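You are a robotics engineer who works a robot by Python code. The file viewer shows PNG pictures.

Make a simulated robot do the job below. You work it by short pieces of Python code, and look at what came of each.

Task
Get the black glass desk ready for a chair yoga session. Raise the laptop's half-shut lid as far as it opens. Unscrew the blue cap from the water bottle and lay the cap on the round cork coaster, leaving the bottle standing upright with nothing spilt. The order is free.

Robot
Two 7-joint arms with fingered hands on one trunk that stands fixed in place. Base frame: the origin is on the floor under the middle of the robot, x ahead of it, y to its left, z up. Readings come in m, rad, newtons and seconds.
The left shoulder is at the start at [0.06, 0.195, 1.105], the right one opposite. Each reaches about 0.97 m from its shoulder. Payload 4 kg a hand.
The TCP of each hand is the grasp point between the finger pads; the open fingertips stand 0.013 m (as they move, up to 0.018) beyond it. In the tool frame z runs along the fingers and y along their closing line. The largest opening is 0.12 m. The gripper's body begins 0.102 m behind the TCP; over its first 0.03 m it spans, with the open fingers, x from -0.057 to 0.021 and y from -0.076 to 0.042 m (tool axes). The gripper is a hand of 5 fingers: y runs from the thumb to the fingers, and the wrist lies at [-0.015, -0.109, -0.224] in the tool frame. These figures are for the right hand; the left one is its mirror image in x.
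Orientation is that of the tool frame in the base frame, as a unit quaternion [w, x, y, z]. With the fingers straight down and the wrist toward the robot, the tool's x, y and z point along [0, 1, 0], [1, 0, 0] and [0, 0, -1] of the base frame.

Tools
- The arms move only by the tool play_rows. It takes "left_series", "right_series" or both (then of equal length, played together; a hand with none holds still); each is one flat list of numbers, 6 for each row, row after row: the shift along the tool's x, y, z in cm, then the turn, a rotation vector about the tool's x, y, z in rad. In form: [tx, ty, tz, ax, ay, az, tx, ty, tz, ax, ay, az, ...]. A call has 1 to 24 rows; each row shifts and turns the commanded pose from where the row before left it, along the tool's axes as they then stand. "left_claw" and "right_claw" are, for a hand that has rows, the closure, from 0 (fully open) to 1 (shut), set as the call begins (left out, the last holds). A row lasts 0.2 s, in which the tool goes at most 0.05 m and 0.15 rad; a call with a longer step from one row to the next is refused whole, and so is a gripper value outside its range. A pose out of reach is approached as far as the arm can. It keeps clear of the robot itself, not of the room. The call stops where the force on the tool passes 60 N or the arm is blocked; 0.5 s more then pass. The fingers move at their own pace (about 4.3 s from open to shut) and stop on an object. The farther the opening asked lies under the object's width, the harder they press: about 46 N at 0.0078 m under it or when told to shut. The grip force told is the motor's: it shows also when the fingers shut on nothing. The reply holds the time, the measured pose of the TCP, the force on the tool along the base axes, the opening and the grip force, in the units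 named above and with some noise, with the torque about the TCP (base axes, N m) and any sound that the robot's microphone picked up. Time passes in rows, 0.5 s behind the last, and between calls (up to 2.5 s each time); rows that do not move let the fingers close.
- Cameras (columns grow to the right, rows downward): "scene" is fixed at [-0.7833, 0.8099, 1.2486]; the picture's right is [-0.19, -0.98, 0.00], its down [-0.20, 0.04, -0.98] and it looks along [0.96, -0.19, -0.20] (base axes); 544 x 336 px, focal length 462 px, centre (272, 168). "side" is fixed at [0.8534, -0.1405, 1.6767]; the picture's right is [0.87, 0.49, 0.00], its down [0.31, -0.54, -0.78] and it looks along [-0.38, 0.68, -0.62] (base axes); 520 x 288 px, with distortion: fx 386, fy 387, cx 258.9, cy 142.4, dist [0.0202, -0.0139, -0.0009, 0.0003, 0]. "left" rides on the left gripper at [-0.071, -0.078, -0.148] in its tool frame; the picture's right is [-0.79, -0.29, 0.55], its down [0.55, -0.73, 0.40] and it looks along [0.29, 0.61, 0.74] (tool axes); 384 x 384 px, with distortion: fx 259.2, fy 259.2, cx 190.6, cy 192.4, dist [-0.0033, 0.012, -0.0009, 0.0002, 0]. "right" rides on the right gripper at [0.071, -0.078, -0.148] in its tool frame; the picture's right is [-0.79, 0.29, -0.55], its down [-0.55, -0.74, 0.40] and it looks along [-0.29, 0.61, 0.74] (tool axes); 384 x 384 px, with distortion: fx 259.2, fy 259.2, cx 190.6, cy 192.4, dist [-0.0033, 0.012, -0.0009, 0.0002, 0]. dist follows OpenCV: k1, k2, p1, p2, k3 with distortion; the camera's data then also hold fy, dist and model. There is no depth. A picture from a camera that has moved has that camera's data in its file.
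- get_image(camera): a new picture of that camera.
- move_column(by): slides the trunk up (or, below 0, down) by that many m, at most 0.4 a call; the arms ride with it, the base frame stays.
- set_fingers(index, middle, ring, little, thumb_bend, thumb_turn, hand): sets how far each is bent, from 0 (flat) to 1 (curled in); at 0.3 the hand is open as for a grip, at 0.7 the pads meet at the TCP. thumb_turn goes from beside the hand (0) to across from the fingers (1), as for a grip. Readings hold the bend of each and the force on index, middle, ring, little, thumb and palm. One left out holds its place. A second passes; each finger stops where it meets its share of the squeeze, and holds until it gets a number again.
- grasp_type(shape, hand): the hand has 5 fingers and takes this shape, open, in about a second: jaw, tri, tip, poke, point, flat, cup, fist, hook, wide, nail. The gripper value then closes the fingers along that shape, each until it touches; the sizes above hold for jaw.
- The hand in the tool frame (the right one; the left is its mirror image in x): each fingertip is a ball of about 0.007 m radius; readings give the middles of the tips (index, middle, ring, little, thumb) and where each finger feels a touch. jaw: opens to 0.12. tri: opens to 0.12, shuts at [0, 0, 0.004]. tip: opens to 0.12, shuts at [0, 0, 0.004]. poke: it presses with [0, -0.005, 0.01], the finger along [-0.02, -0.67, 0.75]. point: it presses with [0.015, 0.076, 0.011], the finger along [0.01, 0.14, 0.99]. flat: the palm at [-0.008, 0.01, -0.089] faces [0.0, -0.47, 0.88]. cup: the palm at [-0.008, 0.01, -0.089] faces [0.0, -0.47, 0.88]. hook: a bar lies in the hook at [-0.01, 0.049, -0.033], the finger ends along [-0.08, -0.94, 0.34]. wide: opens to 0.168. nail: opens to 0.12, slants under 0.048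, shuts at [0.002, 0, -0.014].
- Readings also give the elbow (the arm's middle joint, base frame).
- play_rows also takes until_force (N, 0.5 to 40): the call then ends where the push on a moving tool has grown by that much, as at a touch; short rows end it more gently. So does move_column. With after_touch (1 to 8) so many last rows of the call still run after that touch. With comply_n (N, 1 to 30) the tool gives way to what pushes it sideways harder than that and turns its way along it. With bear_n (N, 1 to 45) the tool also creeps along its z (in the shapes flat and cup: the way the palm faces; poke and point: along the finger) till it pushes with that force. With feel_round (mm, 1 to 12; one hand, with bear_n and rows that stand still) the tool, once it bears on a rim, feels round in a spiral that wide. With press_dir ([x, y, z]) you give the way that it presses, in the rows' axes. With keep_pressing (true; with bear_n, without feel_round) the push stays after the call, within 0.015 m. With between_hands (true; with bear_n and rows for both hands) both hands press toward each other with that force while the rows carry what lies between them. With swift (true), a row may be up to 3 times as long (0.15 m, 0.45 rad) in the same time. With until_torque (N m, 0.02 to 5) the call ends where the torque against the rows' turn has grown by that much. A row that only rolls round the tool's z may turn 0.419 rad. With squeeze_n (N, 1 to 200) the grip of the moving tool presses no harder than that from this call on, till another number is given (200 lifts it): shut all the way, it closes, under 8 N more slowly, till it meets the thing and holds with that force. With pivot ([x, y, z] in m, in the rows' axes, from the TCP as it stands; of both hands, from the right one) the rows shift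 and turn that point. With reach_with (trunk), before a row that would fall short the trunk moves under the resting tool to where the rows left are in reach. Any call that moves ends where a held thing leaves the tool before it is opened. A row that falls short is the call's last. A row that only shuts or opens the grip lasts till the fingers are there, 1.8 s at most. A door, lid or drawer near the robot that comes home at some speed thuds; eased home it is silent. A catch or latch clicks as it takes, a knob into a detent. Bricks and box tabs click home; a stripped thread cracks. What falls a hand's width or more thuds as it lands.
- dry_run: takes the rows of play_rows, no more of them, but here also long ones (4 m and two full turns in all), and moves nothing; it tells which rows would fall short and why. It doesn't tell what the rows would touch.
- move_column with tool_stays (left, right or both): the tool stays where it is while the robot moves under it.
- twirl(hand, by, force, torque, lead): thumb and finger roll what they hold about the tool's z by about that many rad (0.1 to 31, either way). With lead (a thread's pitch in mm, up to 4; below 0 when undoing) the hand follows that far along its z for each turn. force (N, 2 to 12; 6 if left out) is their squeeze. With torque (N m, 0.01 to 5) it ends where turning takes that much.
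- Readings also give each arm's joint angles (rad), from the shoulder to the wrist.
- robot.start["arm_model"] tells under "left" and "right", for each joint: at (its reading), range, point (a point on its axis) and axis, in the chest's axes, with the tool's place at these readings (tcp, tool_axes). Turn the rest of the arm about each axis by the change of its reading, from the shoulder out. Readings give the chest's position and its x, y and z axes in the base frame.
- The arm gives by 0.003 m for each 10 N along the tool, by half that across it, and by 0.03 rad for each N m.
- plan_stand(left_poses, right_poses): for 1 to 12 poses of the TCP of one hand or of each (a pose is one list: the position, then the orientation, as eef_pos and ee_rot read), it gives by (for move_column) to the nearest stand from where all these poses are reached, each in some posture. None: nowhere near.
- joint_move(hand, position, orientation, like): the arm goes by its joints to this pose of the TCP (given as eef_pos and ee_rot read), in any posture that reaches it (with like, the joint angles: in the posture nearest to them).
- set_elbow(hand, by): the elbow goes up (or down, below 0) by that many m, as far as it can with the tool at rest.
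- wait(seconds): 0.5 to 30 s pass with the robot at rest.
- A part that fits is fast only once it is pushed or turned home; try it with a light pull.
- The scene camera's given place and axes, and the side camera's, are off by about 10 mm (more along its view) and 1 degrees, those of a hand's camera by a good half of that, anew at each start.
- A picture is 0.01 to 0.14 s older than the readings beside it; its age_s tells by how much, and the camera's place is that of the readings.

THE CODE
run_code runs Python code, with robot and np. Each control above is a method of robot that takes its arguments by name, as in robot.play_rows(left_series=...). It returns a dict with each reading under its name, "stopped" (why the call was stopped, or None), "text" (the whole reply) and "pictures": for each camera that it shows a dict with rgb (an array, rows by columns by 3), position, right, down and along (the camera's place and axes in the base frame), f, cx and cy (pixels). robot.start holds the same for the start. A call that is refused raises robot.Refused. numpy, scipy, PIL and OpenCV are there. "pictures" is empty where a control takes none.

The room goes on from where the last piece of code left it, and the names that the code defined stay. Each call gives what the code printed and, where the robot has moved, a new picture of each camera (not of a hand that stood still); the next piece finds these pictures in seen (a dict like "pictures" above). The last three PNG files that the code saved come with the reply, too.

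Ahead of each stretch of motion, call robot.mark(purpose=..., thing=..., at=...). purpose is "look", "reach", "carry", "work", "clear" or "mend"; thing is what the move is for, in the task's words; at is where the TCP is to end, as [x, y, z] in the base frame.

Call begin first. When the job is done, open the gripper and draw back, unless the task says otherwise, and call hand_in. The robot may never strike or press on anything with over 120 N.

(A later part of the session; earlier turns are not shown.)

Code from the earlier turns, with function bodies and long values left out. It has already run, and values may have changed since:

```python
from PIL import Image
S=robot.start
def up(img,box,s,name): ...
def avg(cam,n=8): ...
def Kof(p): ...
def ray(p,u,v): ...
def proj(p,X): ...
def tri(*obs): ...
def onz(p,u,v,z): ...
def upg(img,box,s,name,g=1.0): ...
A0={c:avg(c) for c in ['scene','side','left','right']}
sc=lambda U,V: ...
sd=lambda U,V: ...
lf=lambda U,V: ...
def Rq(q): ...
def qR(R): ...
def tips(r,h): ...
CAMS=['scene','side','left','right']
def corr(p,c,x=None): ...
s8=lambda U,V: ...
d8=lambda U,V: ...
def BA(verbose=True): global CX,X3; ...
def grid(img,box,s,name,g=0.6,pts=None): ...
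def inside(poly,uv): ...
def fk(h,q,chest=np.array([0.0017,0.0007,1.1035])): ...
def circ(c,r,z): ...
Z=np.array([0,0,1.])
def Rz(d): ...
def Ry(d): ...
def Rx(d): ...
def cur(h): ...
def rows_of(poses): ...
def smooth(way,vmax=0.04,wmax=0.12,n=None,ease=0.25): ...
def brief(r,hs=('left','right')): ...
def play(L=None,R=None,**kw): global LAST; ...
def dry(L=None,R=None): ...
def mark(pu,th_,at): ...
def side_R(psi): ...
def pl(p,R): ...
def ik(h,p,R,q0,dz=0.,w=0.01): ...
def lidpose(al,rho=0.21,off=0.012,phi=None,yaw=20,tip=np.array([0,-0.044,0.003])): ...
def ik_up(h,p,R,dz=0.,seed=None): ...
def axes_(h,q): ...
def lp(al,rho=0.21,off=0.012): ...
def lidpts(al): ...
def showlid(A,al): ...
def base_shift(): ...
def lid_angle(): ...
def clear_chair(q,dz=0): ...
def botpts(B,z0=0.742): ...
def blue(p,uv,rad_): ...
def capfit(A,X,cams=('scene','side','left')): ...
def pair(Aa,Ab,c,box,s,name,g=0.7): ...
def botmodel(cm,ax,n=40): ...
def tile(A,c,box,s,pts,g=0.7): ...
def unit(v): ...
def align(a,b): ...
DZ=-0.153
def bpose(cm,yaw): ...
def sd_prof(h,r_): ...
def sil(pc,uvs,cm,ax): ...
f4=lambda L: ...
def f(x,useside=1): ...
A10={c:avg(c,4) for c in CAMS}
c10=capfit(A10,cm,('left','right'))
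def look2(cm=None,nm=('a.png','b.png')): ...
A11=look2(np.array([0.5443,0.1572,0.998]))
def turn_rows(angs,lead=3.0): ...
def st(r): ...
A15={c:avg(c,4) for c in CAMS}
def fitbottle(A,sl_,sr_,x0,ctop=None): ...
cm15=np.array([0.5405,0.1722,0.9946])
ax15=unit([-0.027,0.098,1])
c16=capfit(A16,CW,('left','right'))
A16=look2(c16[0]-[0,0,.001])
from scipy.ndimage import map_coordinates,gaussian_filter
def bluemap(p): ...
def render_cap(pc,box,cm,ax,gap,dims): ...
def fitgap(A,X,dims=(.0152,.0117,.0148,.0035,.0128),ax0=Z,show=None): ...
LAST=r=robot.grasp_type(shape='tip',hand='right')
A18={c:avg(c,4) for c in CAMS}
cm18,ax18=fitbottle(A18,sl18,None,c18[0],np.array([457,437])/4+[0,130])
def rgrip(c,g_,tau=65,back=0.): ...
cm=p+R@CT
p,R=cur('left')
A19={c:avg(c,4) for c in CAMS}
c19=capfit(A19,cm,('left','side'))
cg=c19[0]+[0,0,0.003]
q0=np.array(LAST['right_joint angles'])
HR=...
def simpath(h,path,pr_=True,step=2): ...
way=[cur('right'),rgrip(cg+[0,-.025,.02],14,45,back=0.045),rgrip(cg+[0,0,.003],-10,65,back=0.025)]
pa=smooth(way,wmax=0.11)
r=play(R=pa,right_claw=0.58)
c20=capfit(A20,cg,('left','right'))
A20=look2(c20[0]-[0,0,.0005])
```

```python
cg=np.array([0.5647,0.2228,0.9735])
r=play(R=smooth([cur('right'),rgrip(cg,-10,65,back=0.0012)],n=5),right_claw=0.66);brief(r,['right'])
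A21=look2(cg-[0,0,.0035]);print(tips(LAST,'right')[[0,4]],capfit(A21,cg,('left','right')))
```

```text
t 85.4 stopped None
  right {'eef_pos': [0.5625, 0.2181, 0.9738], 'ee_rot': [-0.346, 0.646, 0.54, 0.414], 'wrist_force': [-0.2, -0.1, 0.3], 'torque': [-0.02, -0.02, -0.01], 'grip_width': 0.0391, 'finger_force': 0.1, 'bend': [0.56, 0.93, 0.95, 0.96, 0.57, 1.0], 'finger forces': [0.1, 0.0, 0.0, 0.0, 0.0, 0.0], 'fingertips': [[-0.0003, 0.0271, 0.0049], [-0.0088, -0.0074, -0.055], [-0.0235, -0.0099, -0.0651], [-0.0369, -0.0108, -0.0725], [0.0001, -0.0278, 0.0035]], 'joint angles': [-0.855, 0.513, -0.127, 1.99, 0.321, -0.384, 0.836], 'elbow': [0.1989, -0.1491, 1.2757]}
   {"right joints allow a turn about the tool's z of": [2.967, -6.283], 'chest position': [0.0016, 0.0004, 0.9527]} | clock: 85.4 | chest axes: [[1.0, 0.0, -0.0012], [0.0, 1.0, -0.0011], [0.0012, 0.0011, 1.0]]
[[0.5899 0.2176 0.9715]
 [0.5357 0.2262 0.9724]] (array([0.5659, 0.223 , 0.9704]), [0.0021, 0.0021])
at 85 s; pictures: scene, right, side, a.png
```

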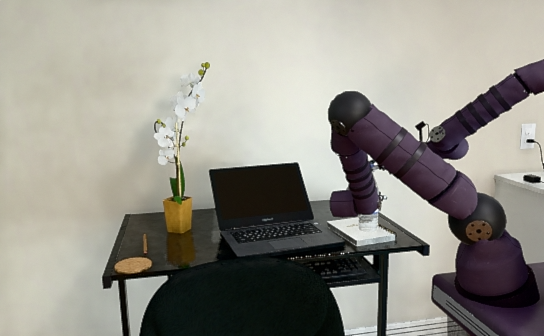

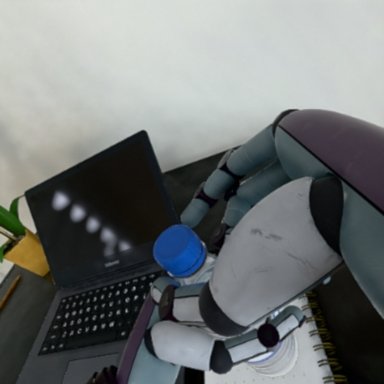

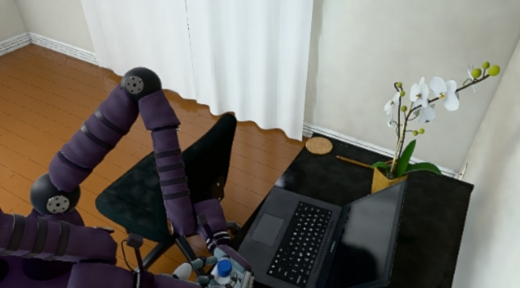

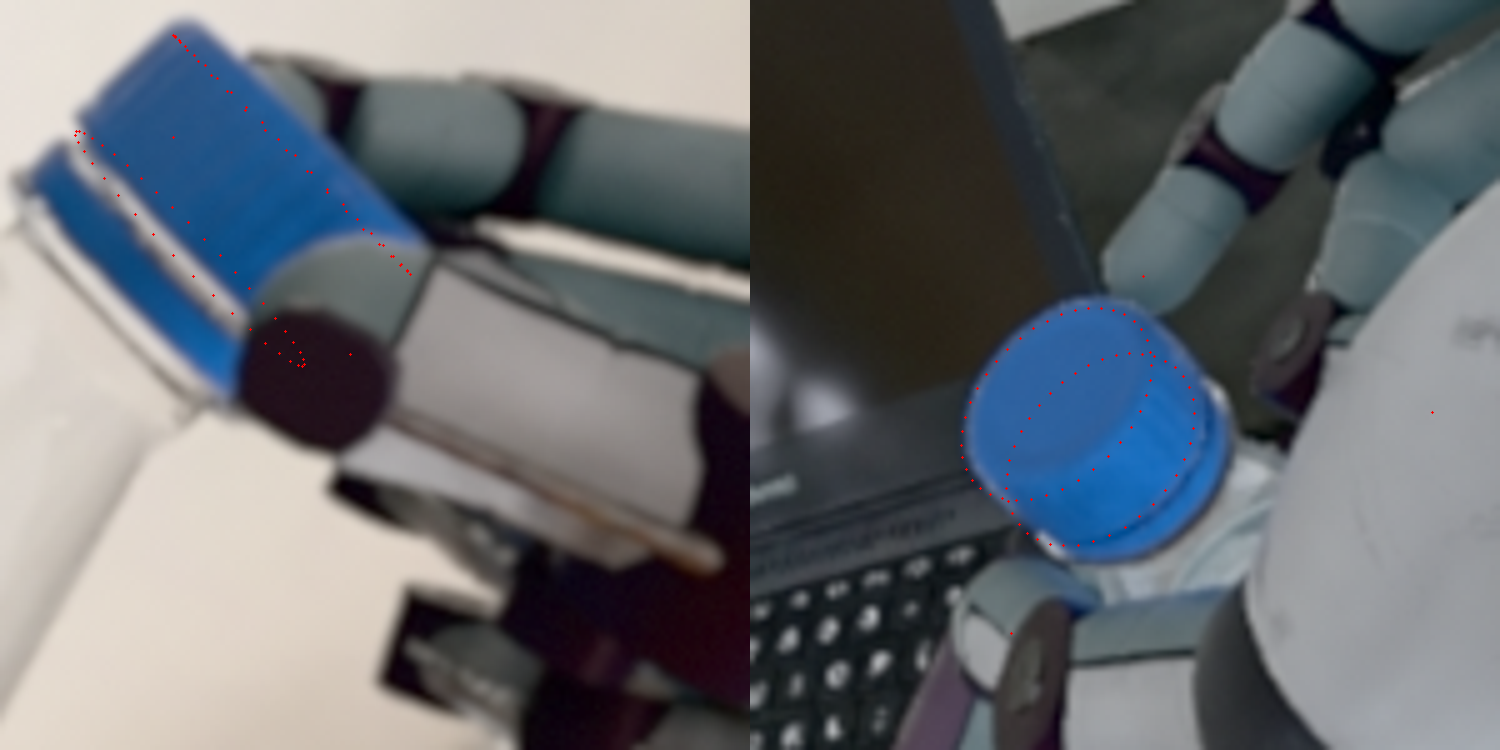

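```python
def fitcap(A,cam,X,ax0=Z,fixax=False,gap0=2.4,fixgap=False,dims=(.0152,.0117,.0148,.0037,.0128),ign=None):
    pc=corr(A[cam],cam);uv=proj(pc,X)[0];uv2,_=blue(pc,uv,55)
    box=(max(0,int(uv2[0]-52)),max(0,int(uv2[1]-52)),min(384,int(uv2[0]+52)),min(384,int(uv2[1]+52)))
    a=pc['rgb'][box[1]:box[3],box[0]:box[2]]
    s_=(a[...,2]-0.5*a[...,0]-0.5*a[...,1])/(a[...,2]+25)
    m=np.clip((s_-0.06)/0.3,0,1)
    w=np.ones_like(m)
    if ign is not None:
        yy,xx=np.mgrid[box[1]:box[3],box[0]:box[2]]
        for P_,r_ in ign:
            u=proj(pc,P_)[0];w[np.hypot(xx-u[0],yy-u[1])<1.15*r_*pc['f']/((P_-pc['position'])@pc['along'])]=0
    X0=X-0.005*ax0
    def f(x): return (w*(render_cap(pc,box,X0+x[:3]*1e-3,unit(ax0+[x[3]*.03,x[4]*.03,0]),x[5]*1e-3,dims)-m)).ravel()
    x=np.array([0,0,0,0,0,gap0],float);idx=[0,1,2]+([] if fixax else [3,4])+([] if fixgap else [5])
    for it in range(16):
        r0=f(x);J=np.array([(f(x+e*.3)-f(x-e*.3))/.6 for e in np.eye(6)[idx]]).T
        dx=-np.linalg.solve(J.T@J+1e-2*np.eye(len(idx)),J.T@r0);x[idx]+=dx*1.1
        if abs(dx).max()<.02: break
    ax=unit(ax0+[x[3]*.03,x[4]*.03,0]);ring=X0+x[:3]*1e-3
    return dict(gap=round(x[5],2),mid=ring+ax*(x[5]*1e-3+.00585),ax=ax,err=round(float((f(x)**2).sum()),1))
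p,R=cur('right');tr=tips(LAST,'right')
fr=fitcap(A21,'right',cg-[0,0,.003],fixax=True,fixgap=True);print(fr,R.T@(fr['mid']-p))
fl=fitcap(A21,'left',cg-[0,0,.003],fixax=True,ign=[(tr[4],.009),(tr[4]-.01*R[:,2],.009)]);print(fl,R.T@(fl['mid']-p))
print(fitcap(A20,'left',cg-[0,0,.003],fixax=True))
pl_=corr(A21['left'],'left');o,d=ray(pl_,234+338/5,95+335/5);th_=o+d*np.linalg.norm(tr[4]-o);print('thumb seen',th_,'read',tr[4],'rel height to cap mid',th_[2]-fl['mid'][2])
pr_=corr(A21['right'],'right');pr2=dict(pr_);pr2['position']=pr_['position']+th_-tr[4]
X,e=tri((pl_,*proj(pl_,fl['mid'])[0]),(pr2,*proj(pr_,fr['mid'])[0]));print(X,e,'offset cap - tipline',X-(th_-tr[4])-(tr[0]+tr[4])/2)
print('right only',fr['mid']-(tr[0]+tr[4])/2)
```

```text
{'gap': np.float64(2.4), 'mid': array([0.5581, 0.214 , 0.9834]), 'ax': array([0., 0., 1.]), 'err': 195.7} [ 0.0066 -0.0036 -0.0084]
{'gap': np.float64(2.06), 'mid': array([0.5529, 0.229 , 0.9754]), 'ax': array([0., 0., 1.]), 'err': 103.2} [ 0.0053 -0.0114  0.0075]
{'gap': np.float64(2.49), 'mid': array([0.563 , 0.2251, 0.9739]), 'ax': array([0., 0., 1.]), 'err': 116.7}
thumb seen [0.5368 0.2274 0.9727] read [0.5357 0.2262 0.9724] rel height to cap mid -0.0027303775854290446
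[0.565  0.221  0.9754] [0.0006, 0.0006] offset cap - tipline [ 0.0011 -0.0021  0.0031]
right only [-0.0048 -0.0079  0.0114]
at 85 s; pictures: none, as the robot has not moved
```

```python
p,R=cur('right')
r=play(R=[(p,R),(p+[0.001,-0.001,0.0022],R)])
LAST=r=robot.play_rows(right_series=[0.]*6*4,right_claw=1.0,squeeze_n=45);st(r);print(r.get('right_touch'),r['right_finger_force'],r['left_finger forces'],r['left_wrist_force'])
A22=look2(cg-[0,0,.0035])
```

```text
t 88.0 None Tq [0.03, 0.01, 0.0] [0.0, 0.37, -0.13] F [-4.5, 0.2, 0.1] ff [30.4, 0.0, 0.0, 0.1, 34.9, 0.1] 
   tips [[0.0002, 0.0228, 0.0027], [-0.0085, -0.0069, -0.0682], [-0.0002, -0.0164, 0.0025]] z [0.5621, 0.2178, 0.9769] []
[[-0.0006, 0.0197, 0.0043], None, None, None, [0.0006, -0.0092, 0.003]] 45.0 [26.9, 3.3, 2.2, 4.4, 29.7, 0.1] [4.2, -1.0, 5.7]
at 88 s; pictures: scene, right, side, a.png
```

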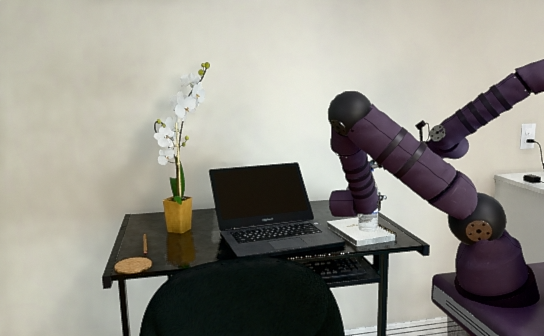

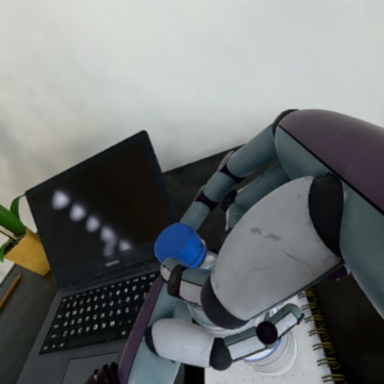

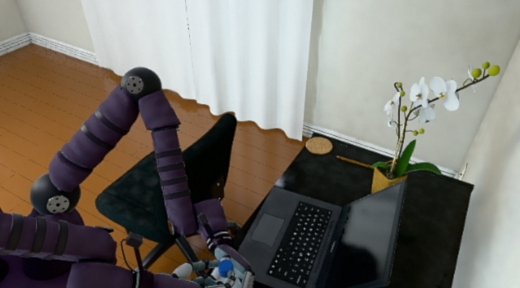

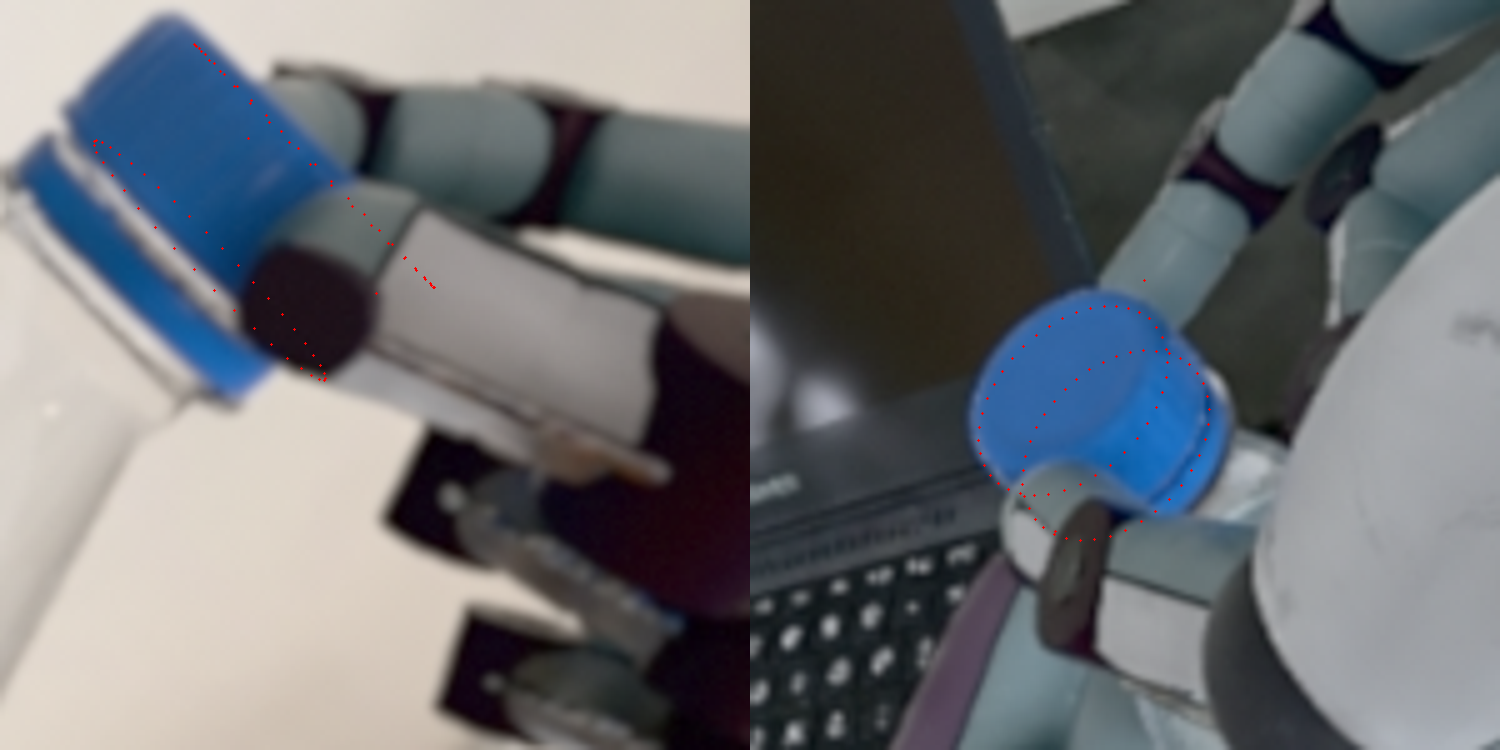

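```python
def capc(h='right'):
    t=np.array(LAST[h+'_fingertips']);return (t[0]+t[4])/2
def vturn(angs,h='right',lead=0.003,shift=np.zeros(3),ct=None):
    p,R=cur(h);ct=capc(h) if ct is None else ct;c=p+R@ct;out=[(p,R)];tot=0
    for i,a in enumerate(angs):
        tot+=a;Rn_=Rz(np.degrees(tot))@R;out.append((c+Z*lead*tot/2/np.pi+shift*(i+1)/len(angs)-Rn_@ct,Rn_))
    return out
mark('work','blue cap',cg)
for i in range(4):
    F=np.array(LAST['right_wrist_force']);sh=np.clip(F*0.00025,-.0015,.0015)*[1,1,0]
    r=play(R=vturn([0.04,0.04],shift=sh),until_torque=0.7);st(r);print('   ',r.get('right_touch'),r['left_finger forces'])
    t=np.array(r['right_fingertips'])
    if r['stopped'] or abs(r['right_torque'][2])>0.85 or abs(t[0][2]-t[4][2])>0.007 or abs(t[4][0])>0.004: break
A23=look2(None)
```

```text
t 89.0 None Tq [0.0, 0.0, -0.1] [0.04, 0.32, 0.08] F [-3.2, 0.3, -0.8] ff [31.6, 0.0, 0.1, 0.1, 34.0, 0.0] 
   tips [[0.0008, 0.0223, 0.0013], [-0.0083, -0.0038, -0.0707], [0.0007, -0.0151, 0.0021]] z [0.5623, 0.217, 0.9765] []
    [[0.0001, 0.02, 0.0027], None, None, None, [0.0009, -0.0095, 0.0032]] [25.8, 2.7, 1.9, 3.9, 30.8, 0.0]
t 89.9 None Tq [-0.03, -0.08, -0.03] [-0.06, 0.37, -0.11] F [-4.0, -3.7, 0.3] ff [27.3, 0.0, 0.0, 0.1, 29.6, 0.0] 
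   tips [[-0.0005, 0.0222, 0.0016], [-0.0083, -0.0038, -0.0707], [-0.0011, -0.0125, 0.0017]] z [0.5616, 0.2166, 0.9771] []
    [[-0.0003, 0.0188, 0.0042], None, None, None, [0.0001, -0.0076, 0.0037]] [26.6, 2.6, 1.9, 4.1, 29.6, 0.1]
t 90.9 None Tq [0.02, -0.06, -0.04] [-0.11, 0.25, -0.09] F [-2.9, -3.2, 0.6] ff [26.5, 0.0, 0.0, 0.1, 26.8, 0.0] 
   tips [[-0.0005, 0.0222, 0.0016], [-0.0083, -0.0038, -0.0707], [-0.0006, -0.0113, 0.0011]] z [0.561, 0.2142, 0.9763] []
    [[-0.0014, 0.0202, 0.0056], None, None, None, [-0.0003, -0.0067, 0.0042]] [25.8, 4.6, 2.5, 4.2, 30.5, 0.1]
t 92.3 stopped in row 2 (right hand): the held thing left the tool; the commanded pose is now the measured one Tq [0.01, 0.02, -0.01] [-0.29, 0.02, 0.13] F [1.8, -1.7, -0.8] ff [0.0, 0.1, 0.0, 0.1, 0.0, 0.0] 
   tips [[0.0014, 0.0051, 0.0049], [-0.0079, -0.0072, -0.0565], [-0.0005, -0.0049, 0.004]] z [0.5637, 0.2092, 0.9797] []
    None [26.6, 0.3, 2.7, 6.5, 35.8, 0.0]
at 92 s; pictures: scene, right, left, side, a.png
```

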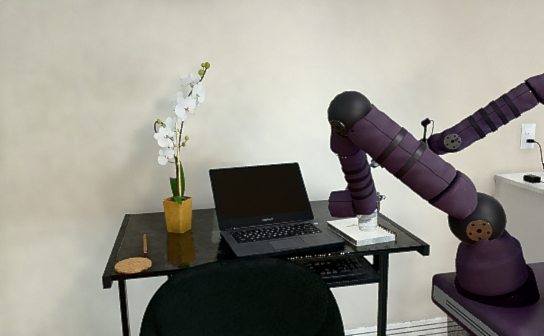

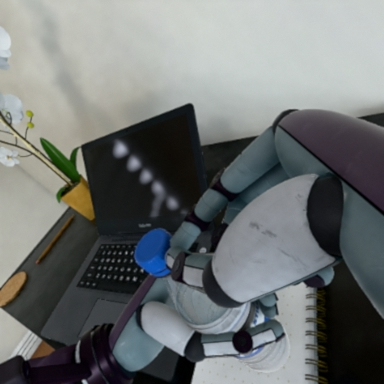

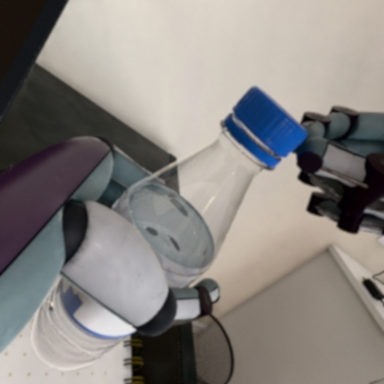

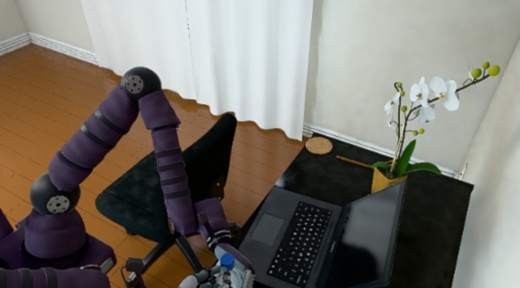

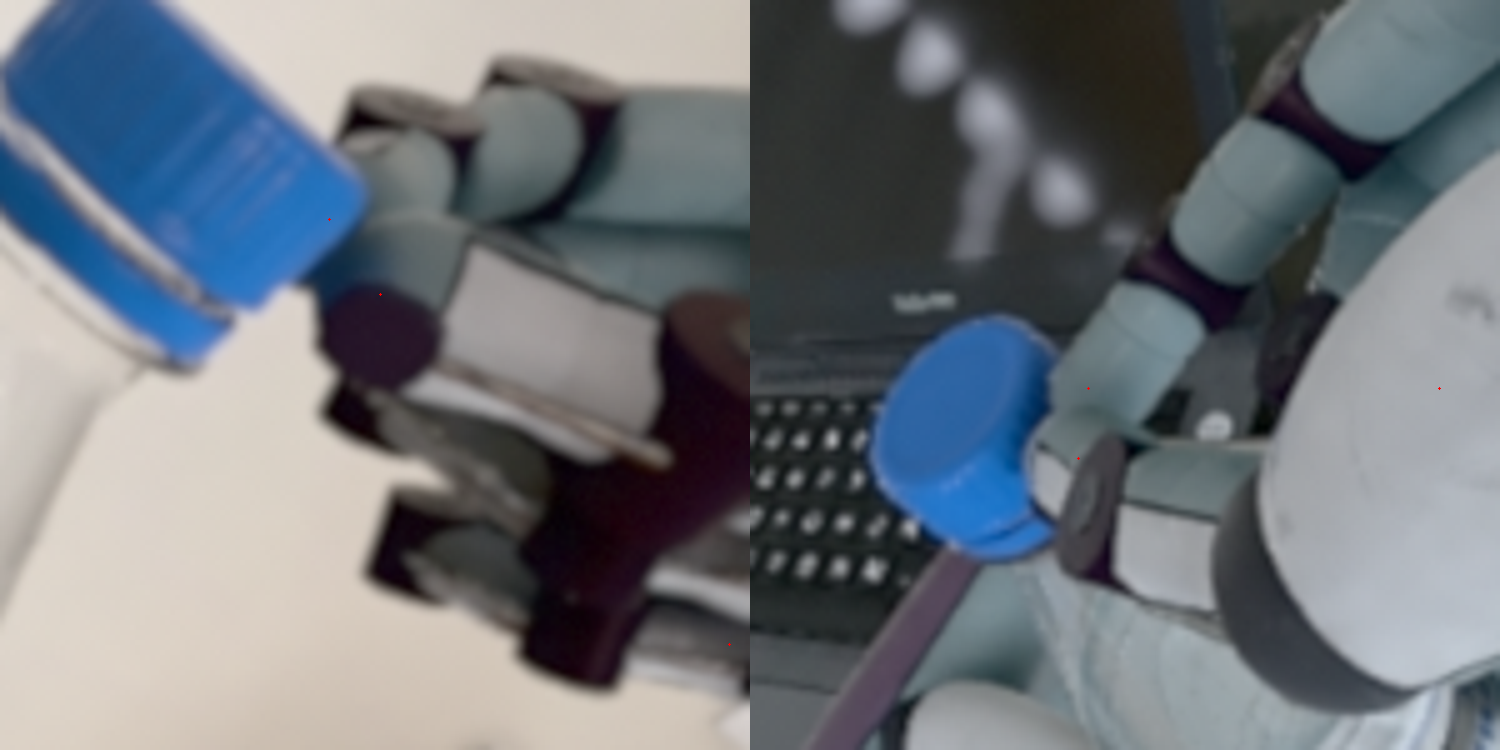

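```python
brief(LAST)
tiles=[]
A24={'right':avg('right',12),'left':avg('left',6)}
for n_,A,X,a0 in [('10',A10,c10[0],Z),('11',A11,c10[0],Z),('15',A15,cm15,ax15),('16',A16,c16[0],Z),('18',A18,cm18,ax18),('20',A20,c20[0],Z),('21',A21,c20[0],Z),('24',A24,c20[0]+[-.003,.008,0],Z)]:
    f_=fitcap(A,'right',X,ax0=a0,fixax=True,fixgap=True,dims=(.0158,.0122,.0154,.004,.0128))
    pc=corr(A['right'],'right');top=f_['mid']+a0*.006
    e1=unit(np.cross([0,1,0],a0));e2=np.cross(a0,e1);u,v=np.meshgrid(np.linspace(-.02,.02,360),np.linspace(.02,-.02,360))
    uv=proj(pc,top+np.outer(u.ravel(),e1)+np.outer(v.ravel(),e2))-.5
    g=map_coordinates(pc['rgb'].mean(2),[uv[:,1],uv[:,0]],order=3).reshape(360,360)
    m=(np.hypot(u,v)<.0135).astype(float);lo=gaussian_filter(g*m,30)/np.maximum(gaussian_filter(m,30),1e-3)
    tiles.append(np.clip(128+(g-lo)/lo*1500,0,255))
Image.fromarray(np.vstack([np.hstack(tiles[:4]),np.hstack(tiles[4:])]).astype(np.uint8)).save('a.png')
Image.fromarray(tile(A24,'left',(200,70,384,254),6,None,.7)).save('b.png')
Image.fromarray(tile(A21,'right',(130,100,384,354),5,None,.6)).save('c.png')
```

```text
t 92.3 stopped stopped in row 2 (right hand): the held thing left the tool; the commanded pose is now the measured one
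  left {'eef_pos': [0.5833, 0.1899, 0.8737], 'ee_rot': [0.511, 0.468, 0.622, -0.364], 'wrist_force': [-2.4, -0.6, -0.3], 'torque': [-0.29, 0.02, 0.13], 'grip_width': 0.0111, 'finger_force': 30.1, 'bend': [0.73, 0.74, 0.71, 0.62, 0.6, 1.0], 'finger forces': [26.6, 0.3, 2.7, 6.5, 35.8, 0.0], 'fingertips': [[-0.0064, -0.0016, 0.001], [0.0092, -0.0063, -0.0007], [0.0279, 0.0049, -0.003], [0.0429, 0.0233, -0.0159], [-0.0004, -0.0255, 0.0029]], 'touch': [[-0.0122, 0.0264, -0.0461], [0.0126, 0.0176, -0.0236], [0.0288, 0.0061, -0.0087], [0.0415, 0.0209, -0.0176], [0.0005, -0.0338, -0.0373]], 'joint angles': [1.045, 0.492, 0.726, 2.356, -1.098, -0.745, 1.318], 'elbow': [0.1787, 0.4394, 1.1827]}
  right {'eef_pos': [0.5637, 0.2092, 0.9797], 'ee_rot': [-0.406, 0.554, 0.633, 0.356], 'wrist_force': [1.8, -1.7, -0.8], 'torque': [0.01, 0.02, -0.01], 'grip_width': 0.0, 'finger_force': 43.4, 'bend': [0.7, 0.93, 0.95, 0.96, 0.7, 1.0], 'finger forces': [0.0, 0.1, 0.0, 0.1, 0.0, 0.0], 'fingertips': [[0.0014, 0.0051, 0.0049], [-0.0079, -0.0072, -0.0565], [-0.0241, -0.0097, -0.0658], [-0.0369, -0.0104, -0.0731], [-0.0005, -0.0049, 0.004]], 'joint angles': [-0.257, 0.52, 0.387, 2.009, -0.483, -0.281, 1.206], 'elbow': [0.257, -0.2336, 1.2455]}
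   {"right joints allow a turn about the tool's z of": [2.793, -6.109], 'chest position': [0.002, 0.0002, 0.9531], 'stopped in row 2 (right hand)': 'the held thing left the tool; the commanded pose is now the measured one'} | clock: 92.3 | stopped in row 2 (right hand): the held thing left the tool; the commanded pose is now the measured one
at 92 s; pictures: a.png, b.png, c.png
```

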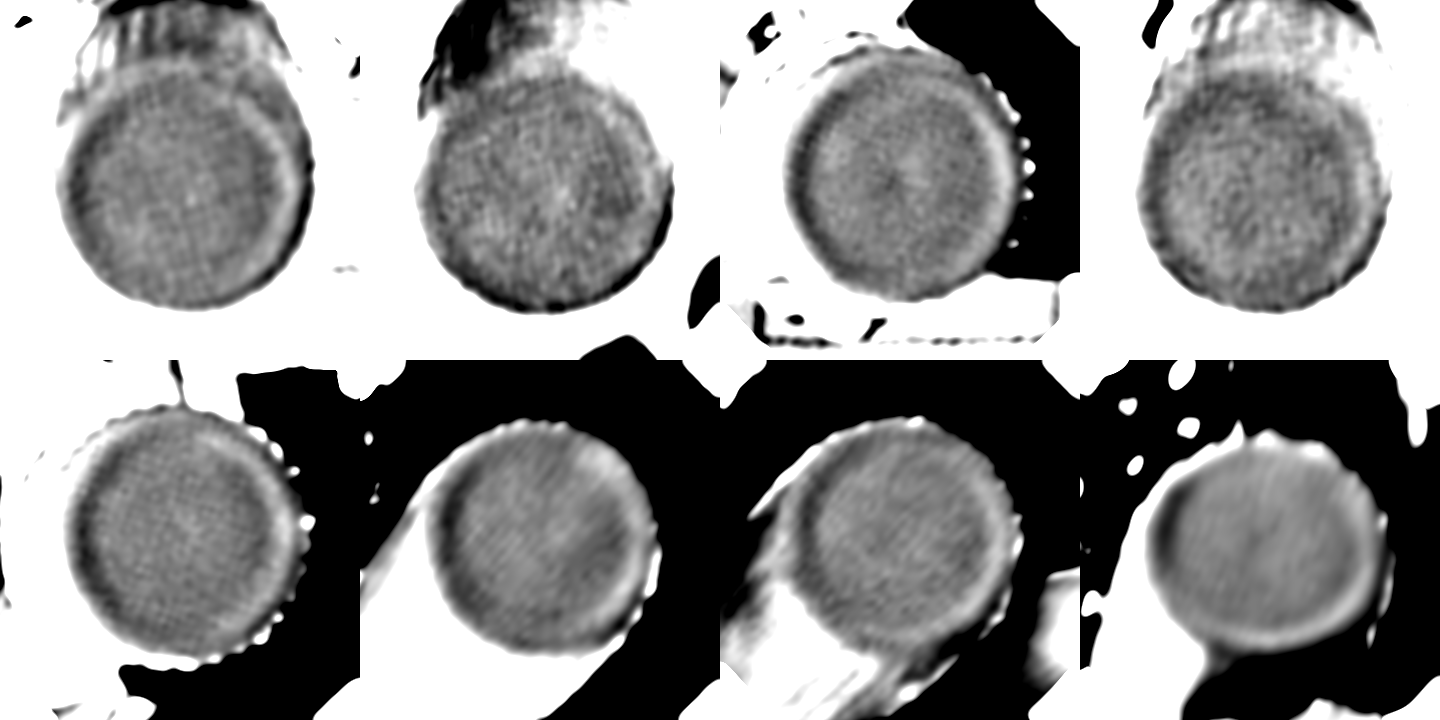

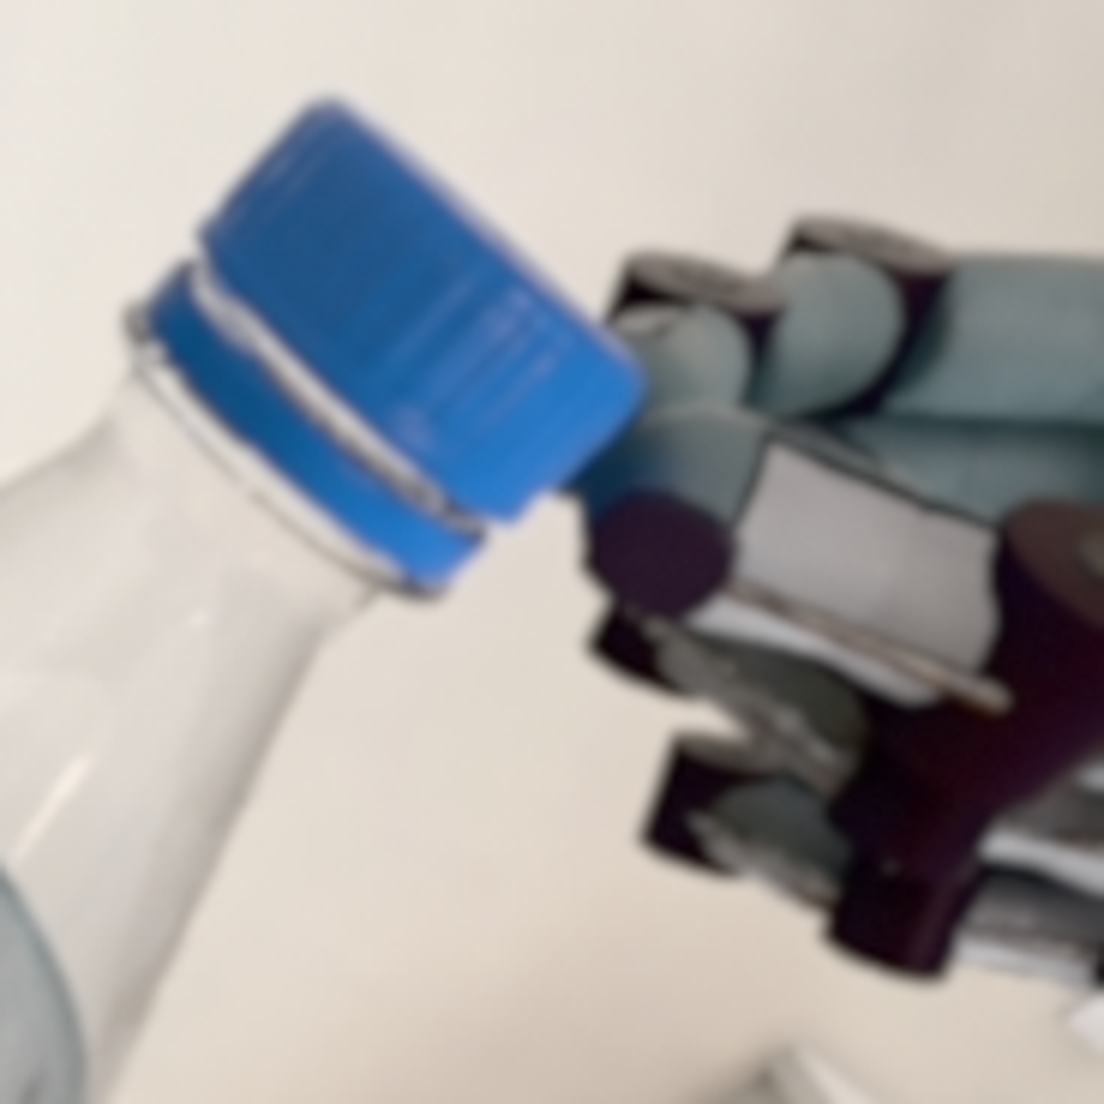

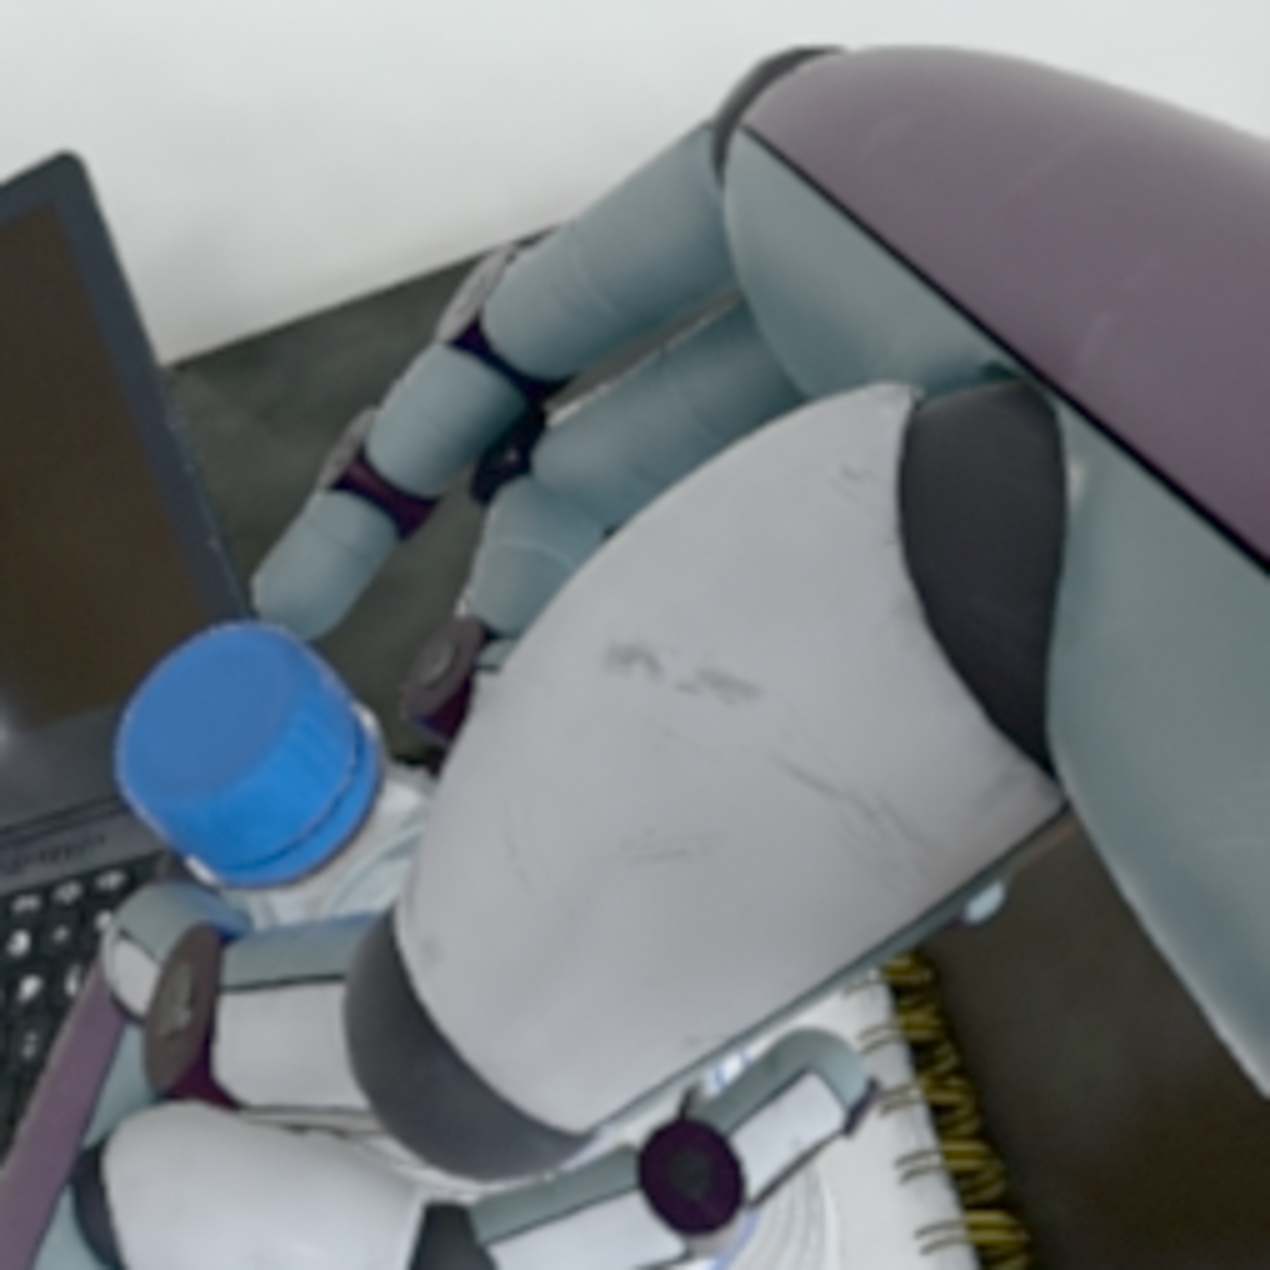

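```python
def toolcam(c):
    m=1 if c=='right' else -1
    p,R=np.array(S[c+'_eef_pos']),Rq(S[c+'_ee_rot']);pc=corr(A0[c],c);q=dict(pc)
    q['position']=R.T@(pc['position']-p)
    for k in('right','down','along'): q[k]=R.T@pc[k]
    return q
TR=toolcam('right');TL=toolcam('left')
def onx(pc,u,v,x): o,d=ray(pc,u,v);return o+d*(x-o[0])/d[0]
for n_,U,V,x in [('itip',300,590,0),('iDIP',385,490,.001),('iPIP',510,355,.003),('mPIP',520,470,-.008),('mDIPdisc',435,665,0.0),('thIPdisc',175,1005,.012),('thMCP',420,1030,.007),('thtip',165,945,0)]:
    print(n_,onx(TR,130+U/5,100+V/5,x),onx(TR,130+U/5,100+V/5,x+.002))
p,R=cur('right')
Image.fromarray(tile(A24,'right',(130,130,330,330),6,None,.6)).save('a.png')
pl_,pr_=corr(A24['left'],'left'),corr(A24['right'],'right')
c24=capfit(A24,c20[0]+[-.003,.008,0],('left','right'));print(c24,R.T@(c24[0]-p))
print(fitcap(A24,'left',c24[0],dims=(.0158,.0122,.0154,.004,.0128)))
sc_=avg('scene',4);Image.fromarray(np.hstack([tile(A20,'scene',(340,150,400,250),8,None),tile({'scene':sc_},'scene',(340,150,400,250),8,None)])).save('b.png')
Image.fromarray(np.hstack([tile(A20,'left',(0,70,384,384),2,None),tile(A24,'left',(0,70,384,384),2,None)])).save('c.png')
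```

```text
itip [0.     0.0278 0.0052] [0.002  0.0246 0.0006]
iDIP [ 0.001   0.0377 -0.0132] [ 0.003   0.0342 -0.0173]
iPIP [ 0.003   0.0468 -0.0397] [ 0.005   0.0429 -0.0431]
mPIP [-0.008   0.0385 -0.032 ] [-0.006   0.0354 -0.0351]
mDIPdisc [ 0.      0.0002 -0.0377] [ 0.002  -0.0021 -0.041 ]
thIPdisc [ 0.012  -0.0427 -0.029 ] [ 0.014  -0.0439 -0.0333]
thMCP [ 0.007  -0.045  -0.0615] [ 0.009  -0.046  -0.0644]
thtip [ 0.     -0.0272  0.006 ] [ 0.002  -0.0287  0.0014]
(array([0.5602, 0.237 , 0.9732]), [0.0004, 0.0004]) [0.0057 0.0002 0.0282]
{'gap': np.float64(2.25), 'mid': array([0.5616, 0.2364, 0.9755]), 'ax': array([-0.0143,  0.0671,  0.9976]), 'err': 220.3}
Traceback (most recent call last):
  File "code49", line 17, in <module>
    sc_=avg('scene',4);Image.fromarray(np.hstack([tile(A20,'scene',(340,150,400,250),8,None),tile({'scene':sc_},'scene',(340,150,400,250),8,None)])).save('b.png')
                                                  ~~~~^^^^^^^^^^^^^^^^^^^^^^^^^^^^^^^^^^^^^^
  File "code21", line 23, in tile
    a=255*(np.clip(A[c]['rgb'],0,255)/255)**g;im=Image.fromarray(a.astype(np.uint8)).crop(box);im=np.array(im.resize((im.width*s,im.height*s),Image.BICUBIC))
                   ~^^^
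KeyError: 'scene'
at 92 s; pictures: a.png
```

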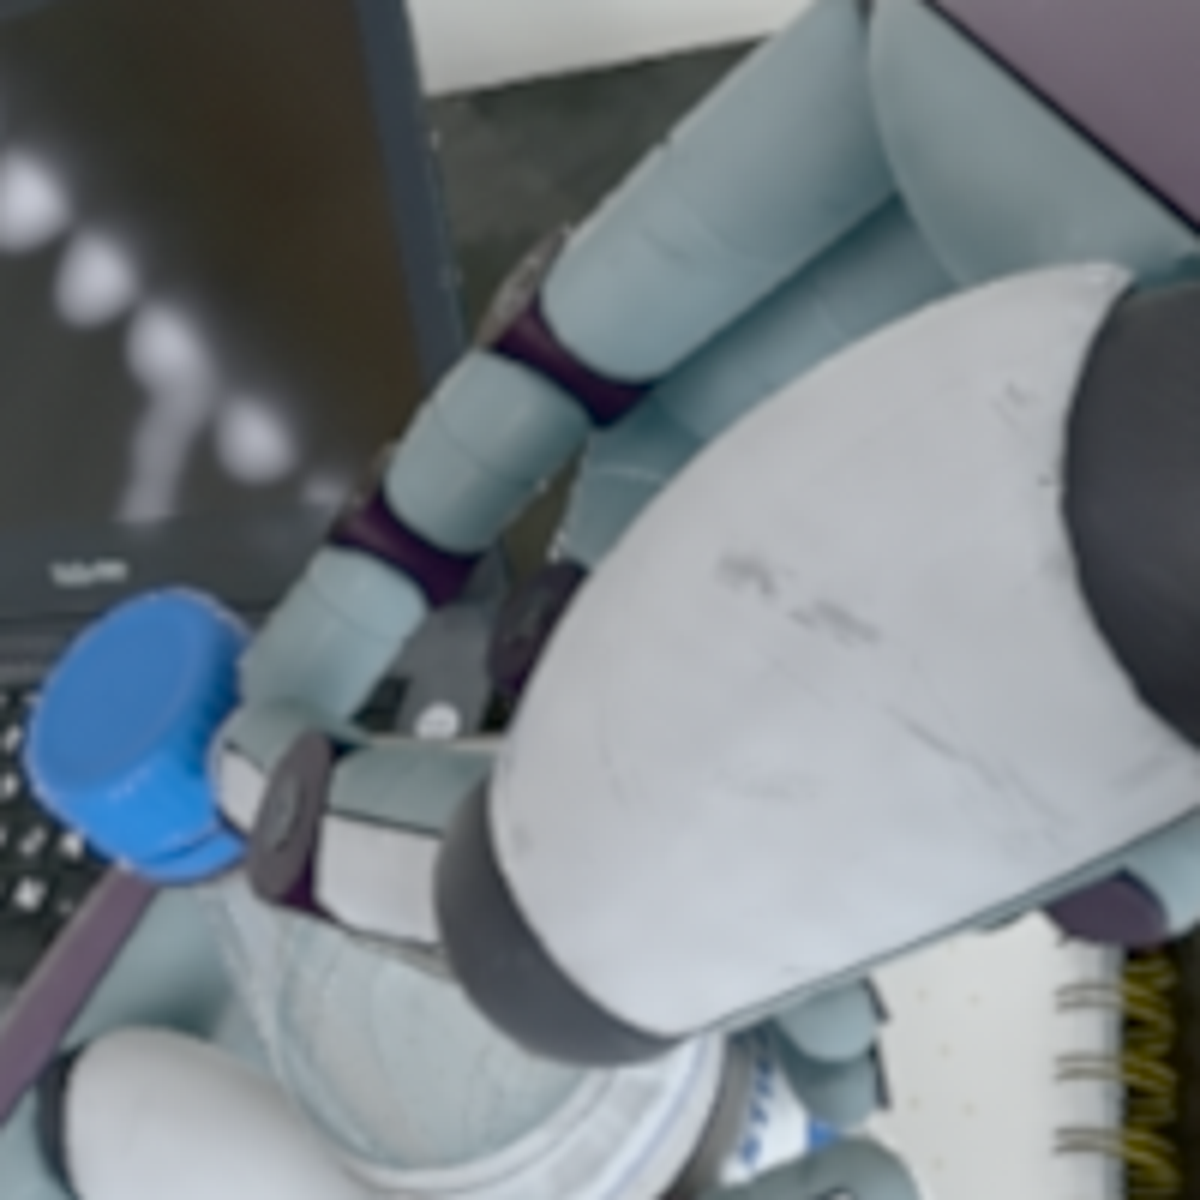

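```python
A24['scene']=avg('scene',4)
Image.fromarray(np.hstack([tile(A19,'scene',(340,150,400,250),8,None),tile(A24,'scene',(340,150,400,250),8,botmodel(c24[0],unit([-.02,.065,1])))])).save('b.png')
Image.fromarray(np.hstack([tile(A20,'left',(0,70,384,384),2,botmodel(c20[0],Z)),tile(A24,'left',(0,70,384,384),2,botmodel(c24[0],unit([-.02,.065,1])))])).save('c.png')
cg=np.array([0.5645,0.223,0.9735])
for g0 in (-20,-10,0):
    pa=smooth([cur('right'),rgrip(cg,g0,80,back=0.028)],wmax=0.1)
    print(g0,len(pa),simpath('right',pa,False))
simpath('right',smooth([cur('right'),rgrip(cg,-15,80,back=0.028)],wmax=0.1)+[rgrip(cg,g_,80,back=-.013) for g_ in range(-15,70,6)],True,3)
```

```text
-20 9 (array([-0.6421,  0.5234,  0.142 ,  2.1489,  0.3819, -0.8222,  0.9052]), np.float64(0.1713303132795695))
-10 7 (array([-0.446 ,  0.5182,  0.2452,  2.1562,  0.0475, -0.7228,  1.0381]), np.float64(0.13976265740365162))
0 5 (array([-0.2225,  0.5502,  0.3832,  2.1277, -0.3251, -0.6278,  1.1965]), np.float64(0.116568196163228))
0 [0.564 0.209 0.98 ] [-0.26  0.53  0.39  2.   -0.49 -0.28  1.21] 0.0 [ 0.26 -0.23  1.24]
3 [0.561 0.203 0.979] [-0.43  0.5   0.23  2.08 -0.14 -0.47  1.06] 0.0 [ 0.24 -0.21  1.26]
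6 [0.557 0.194 0.979] [-0.54  0.51  0.19  2.15  0.19 -0.74  0.97] 0.0 [ 0.23 -0.19  1.26]
9 [0.566 0.233 0.972] [-0.51  0.61  0.23  2.06  0.08 -0.71  1.01] 0.0 [ 0.26 -0.17  1.24]
12 [0.563 0.233 0.972] [-0.21  0.66  0.4   2.03 -0.6  -0.58  1.35] 0.0 [ 0.3  -0.22  1.21]
15 [0.56  0.232 0.972] [-0.05  0.79  0.42  1.86 -1.47 -0.63  1.94] 0.0 [ 0.33 -0.24  1.17]
18 [0.558 0.23  0.972] [-0.14  0.95  0.23  1.51 -1.96 -0.99  2.36] 0.0 [ 0.36 -0.21  1.13]
21 [0.556 0.227 0.972] [-0.23  1.2   0.13  1.   -2.16 -1.41  2.58] 0.0 [ 0.39 -0.15  1.07]
22 [0.555 0.227 0.972] [-0.27  1.33  0.09  0.74 -2.17 -1.58  2.67] 0.0 [ 0.4  -0.12  1.03]
at 92 s; pictures: b.png, c.png
```

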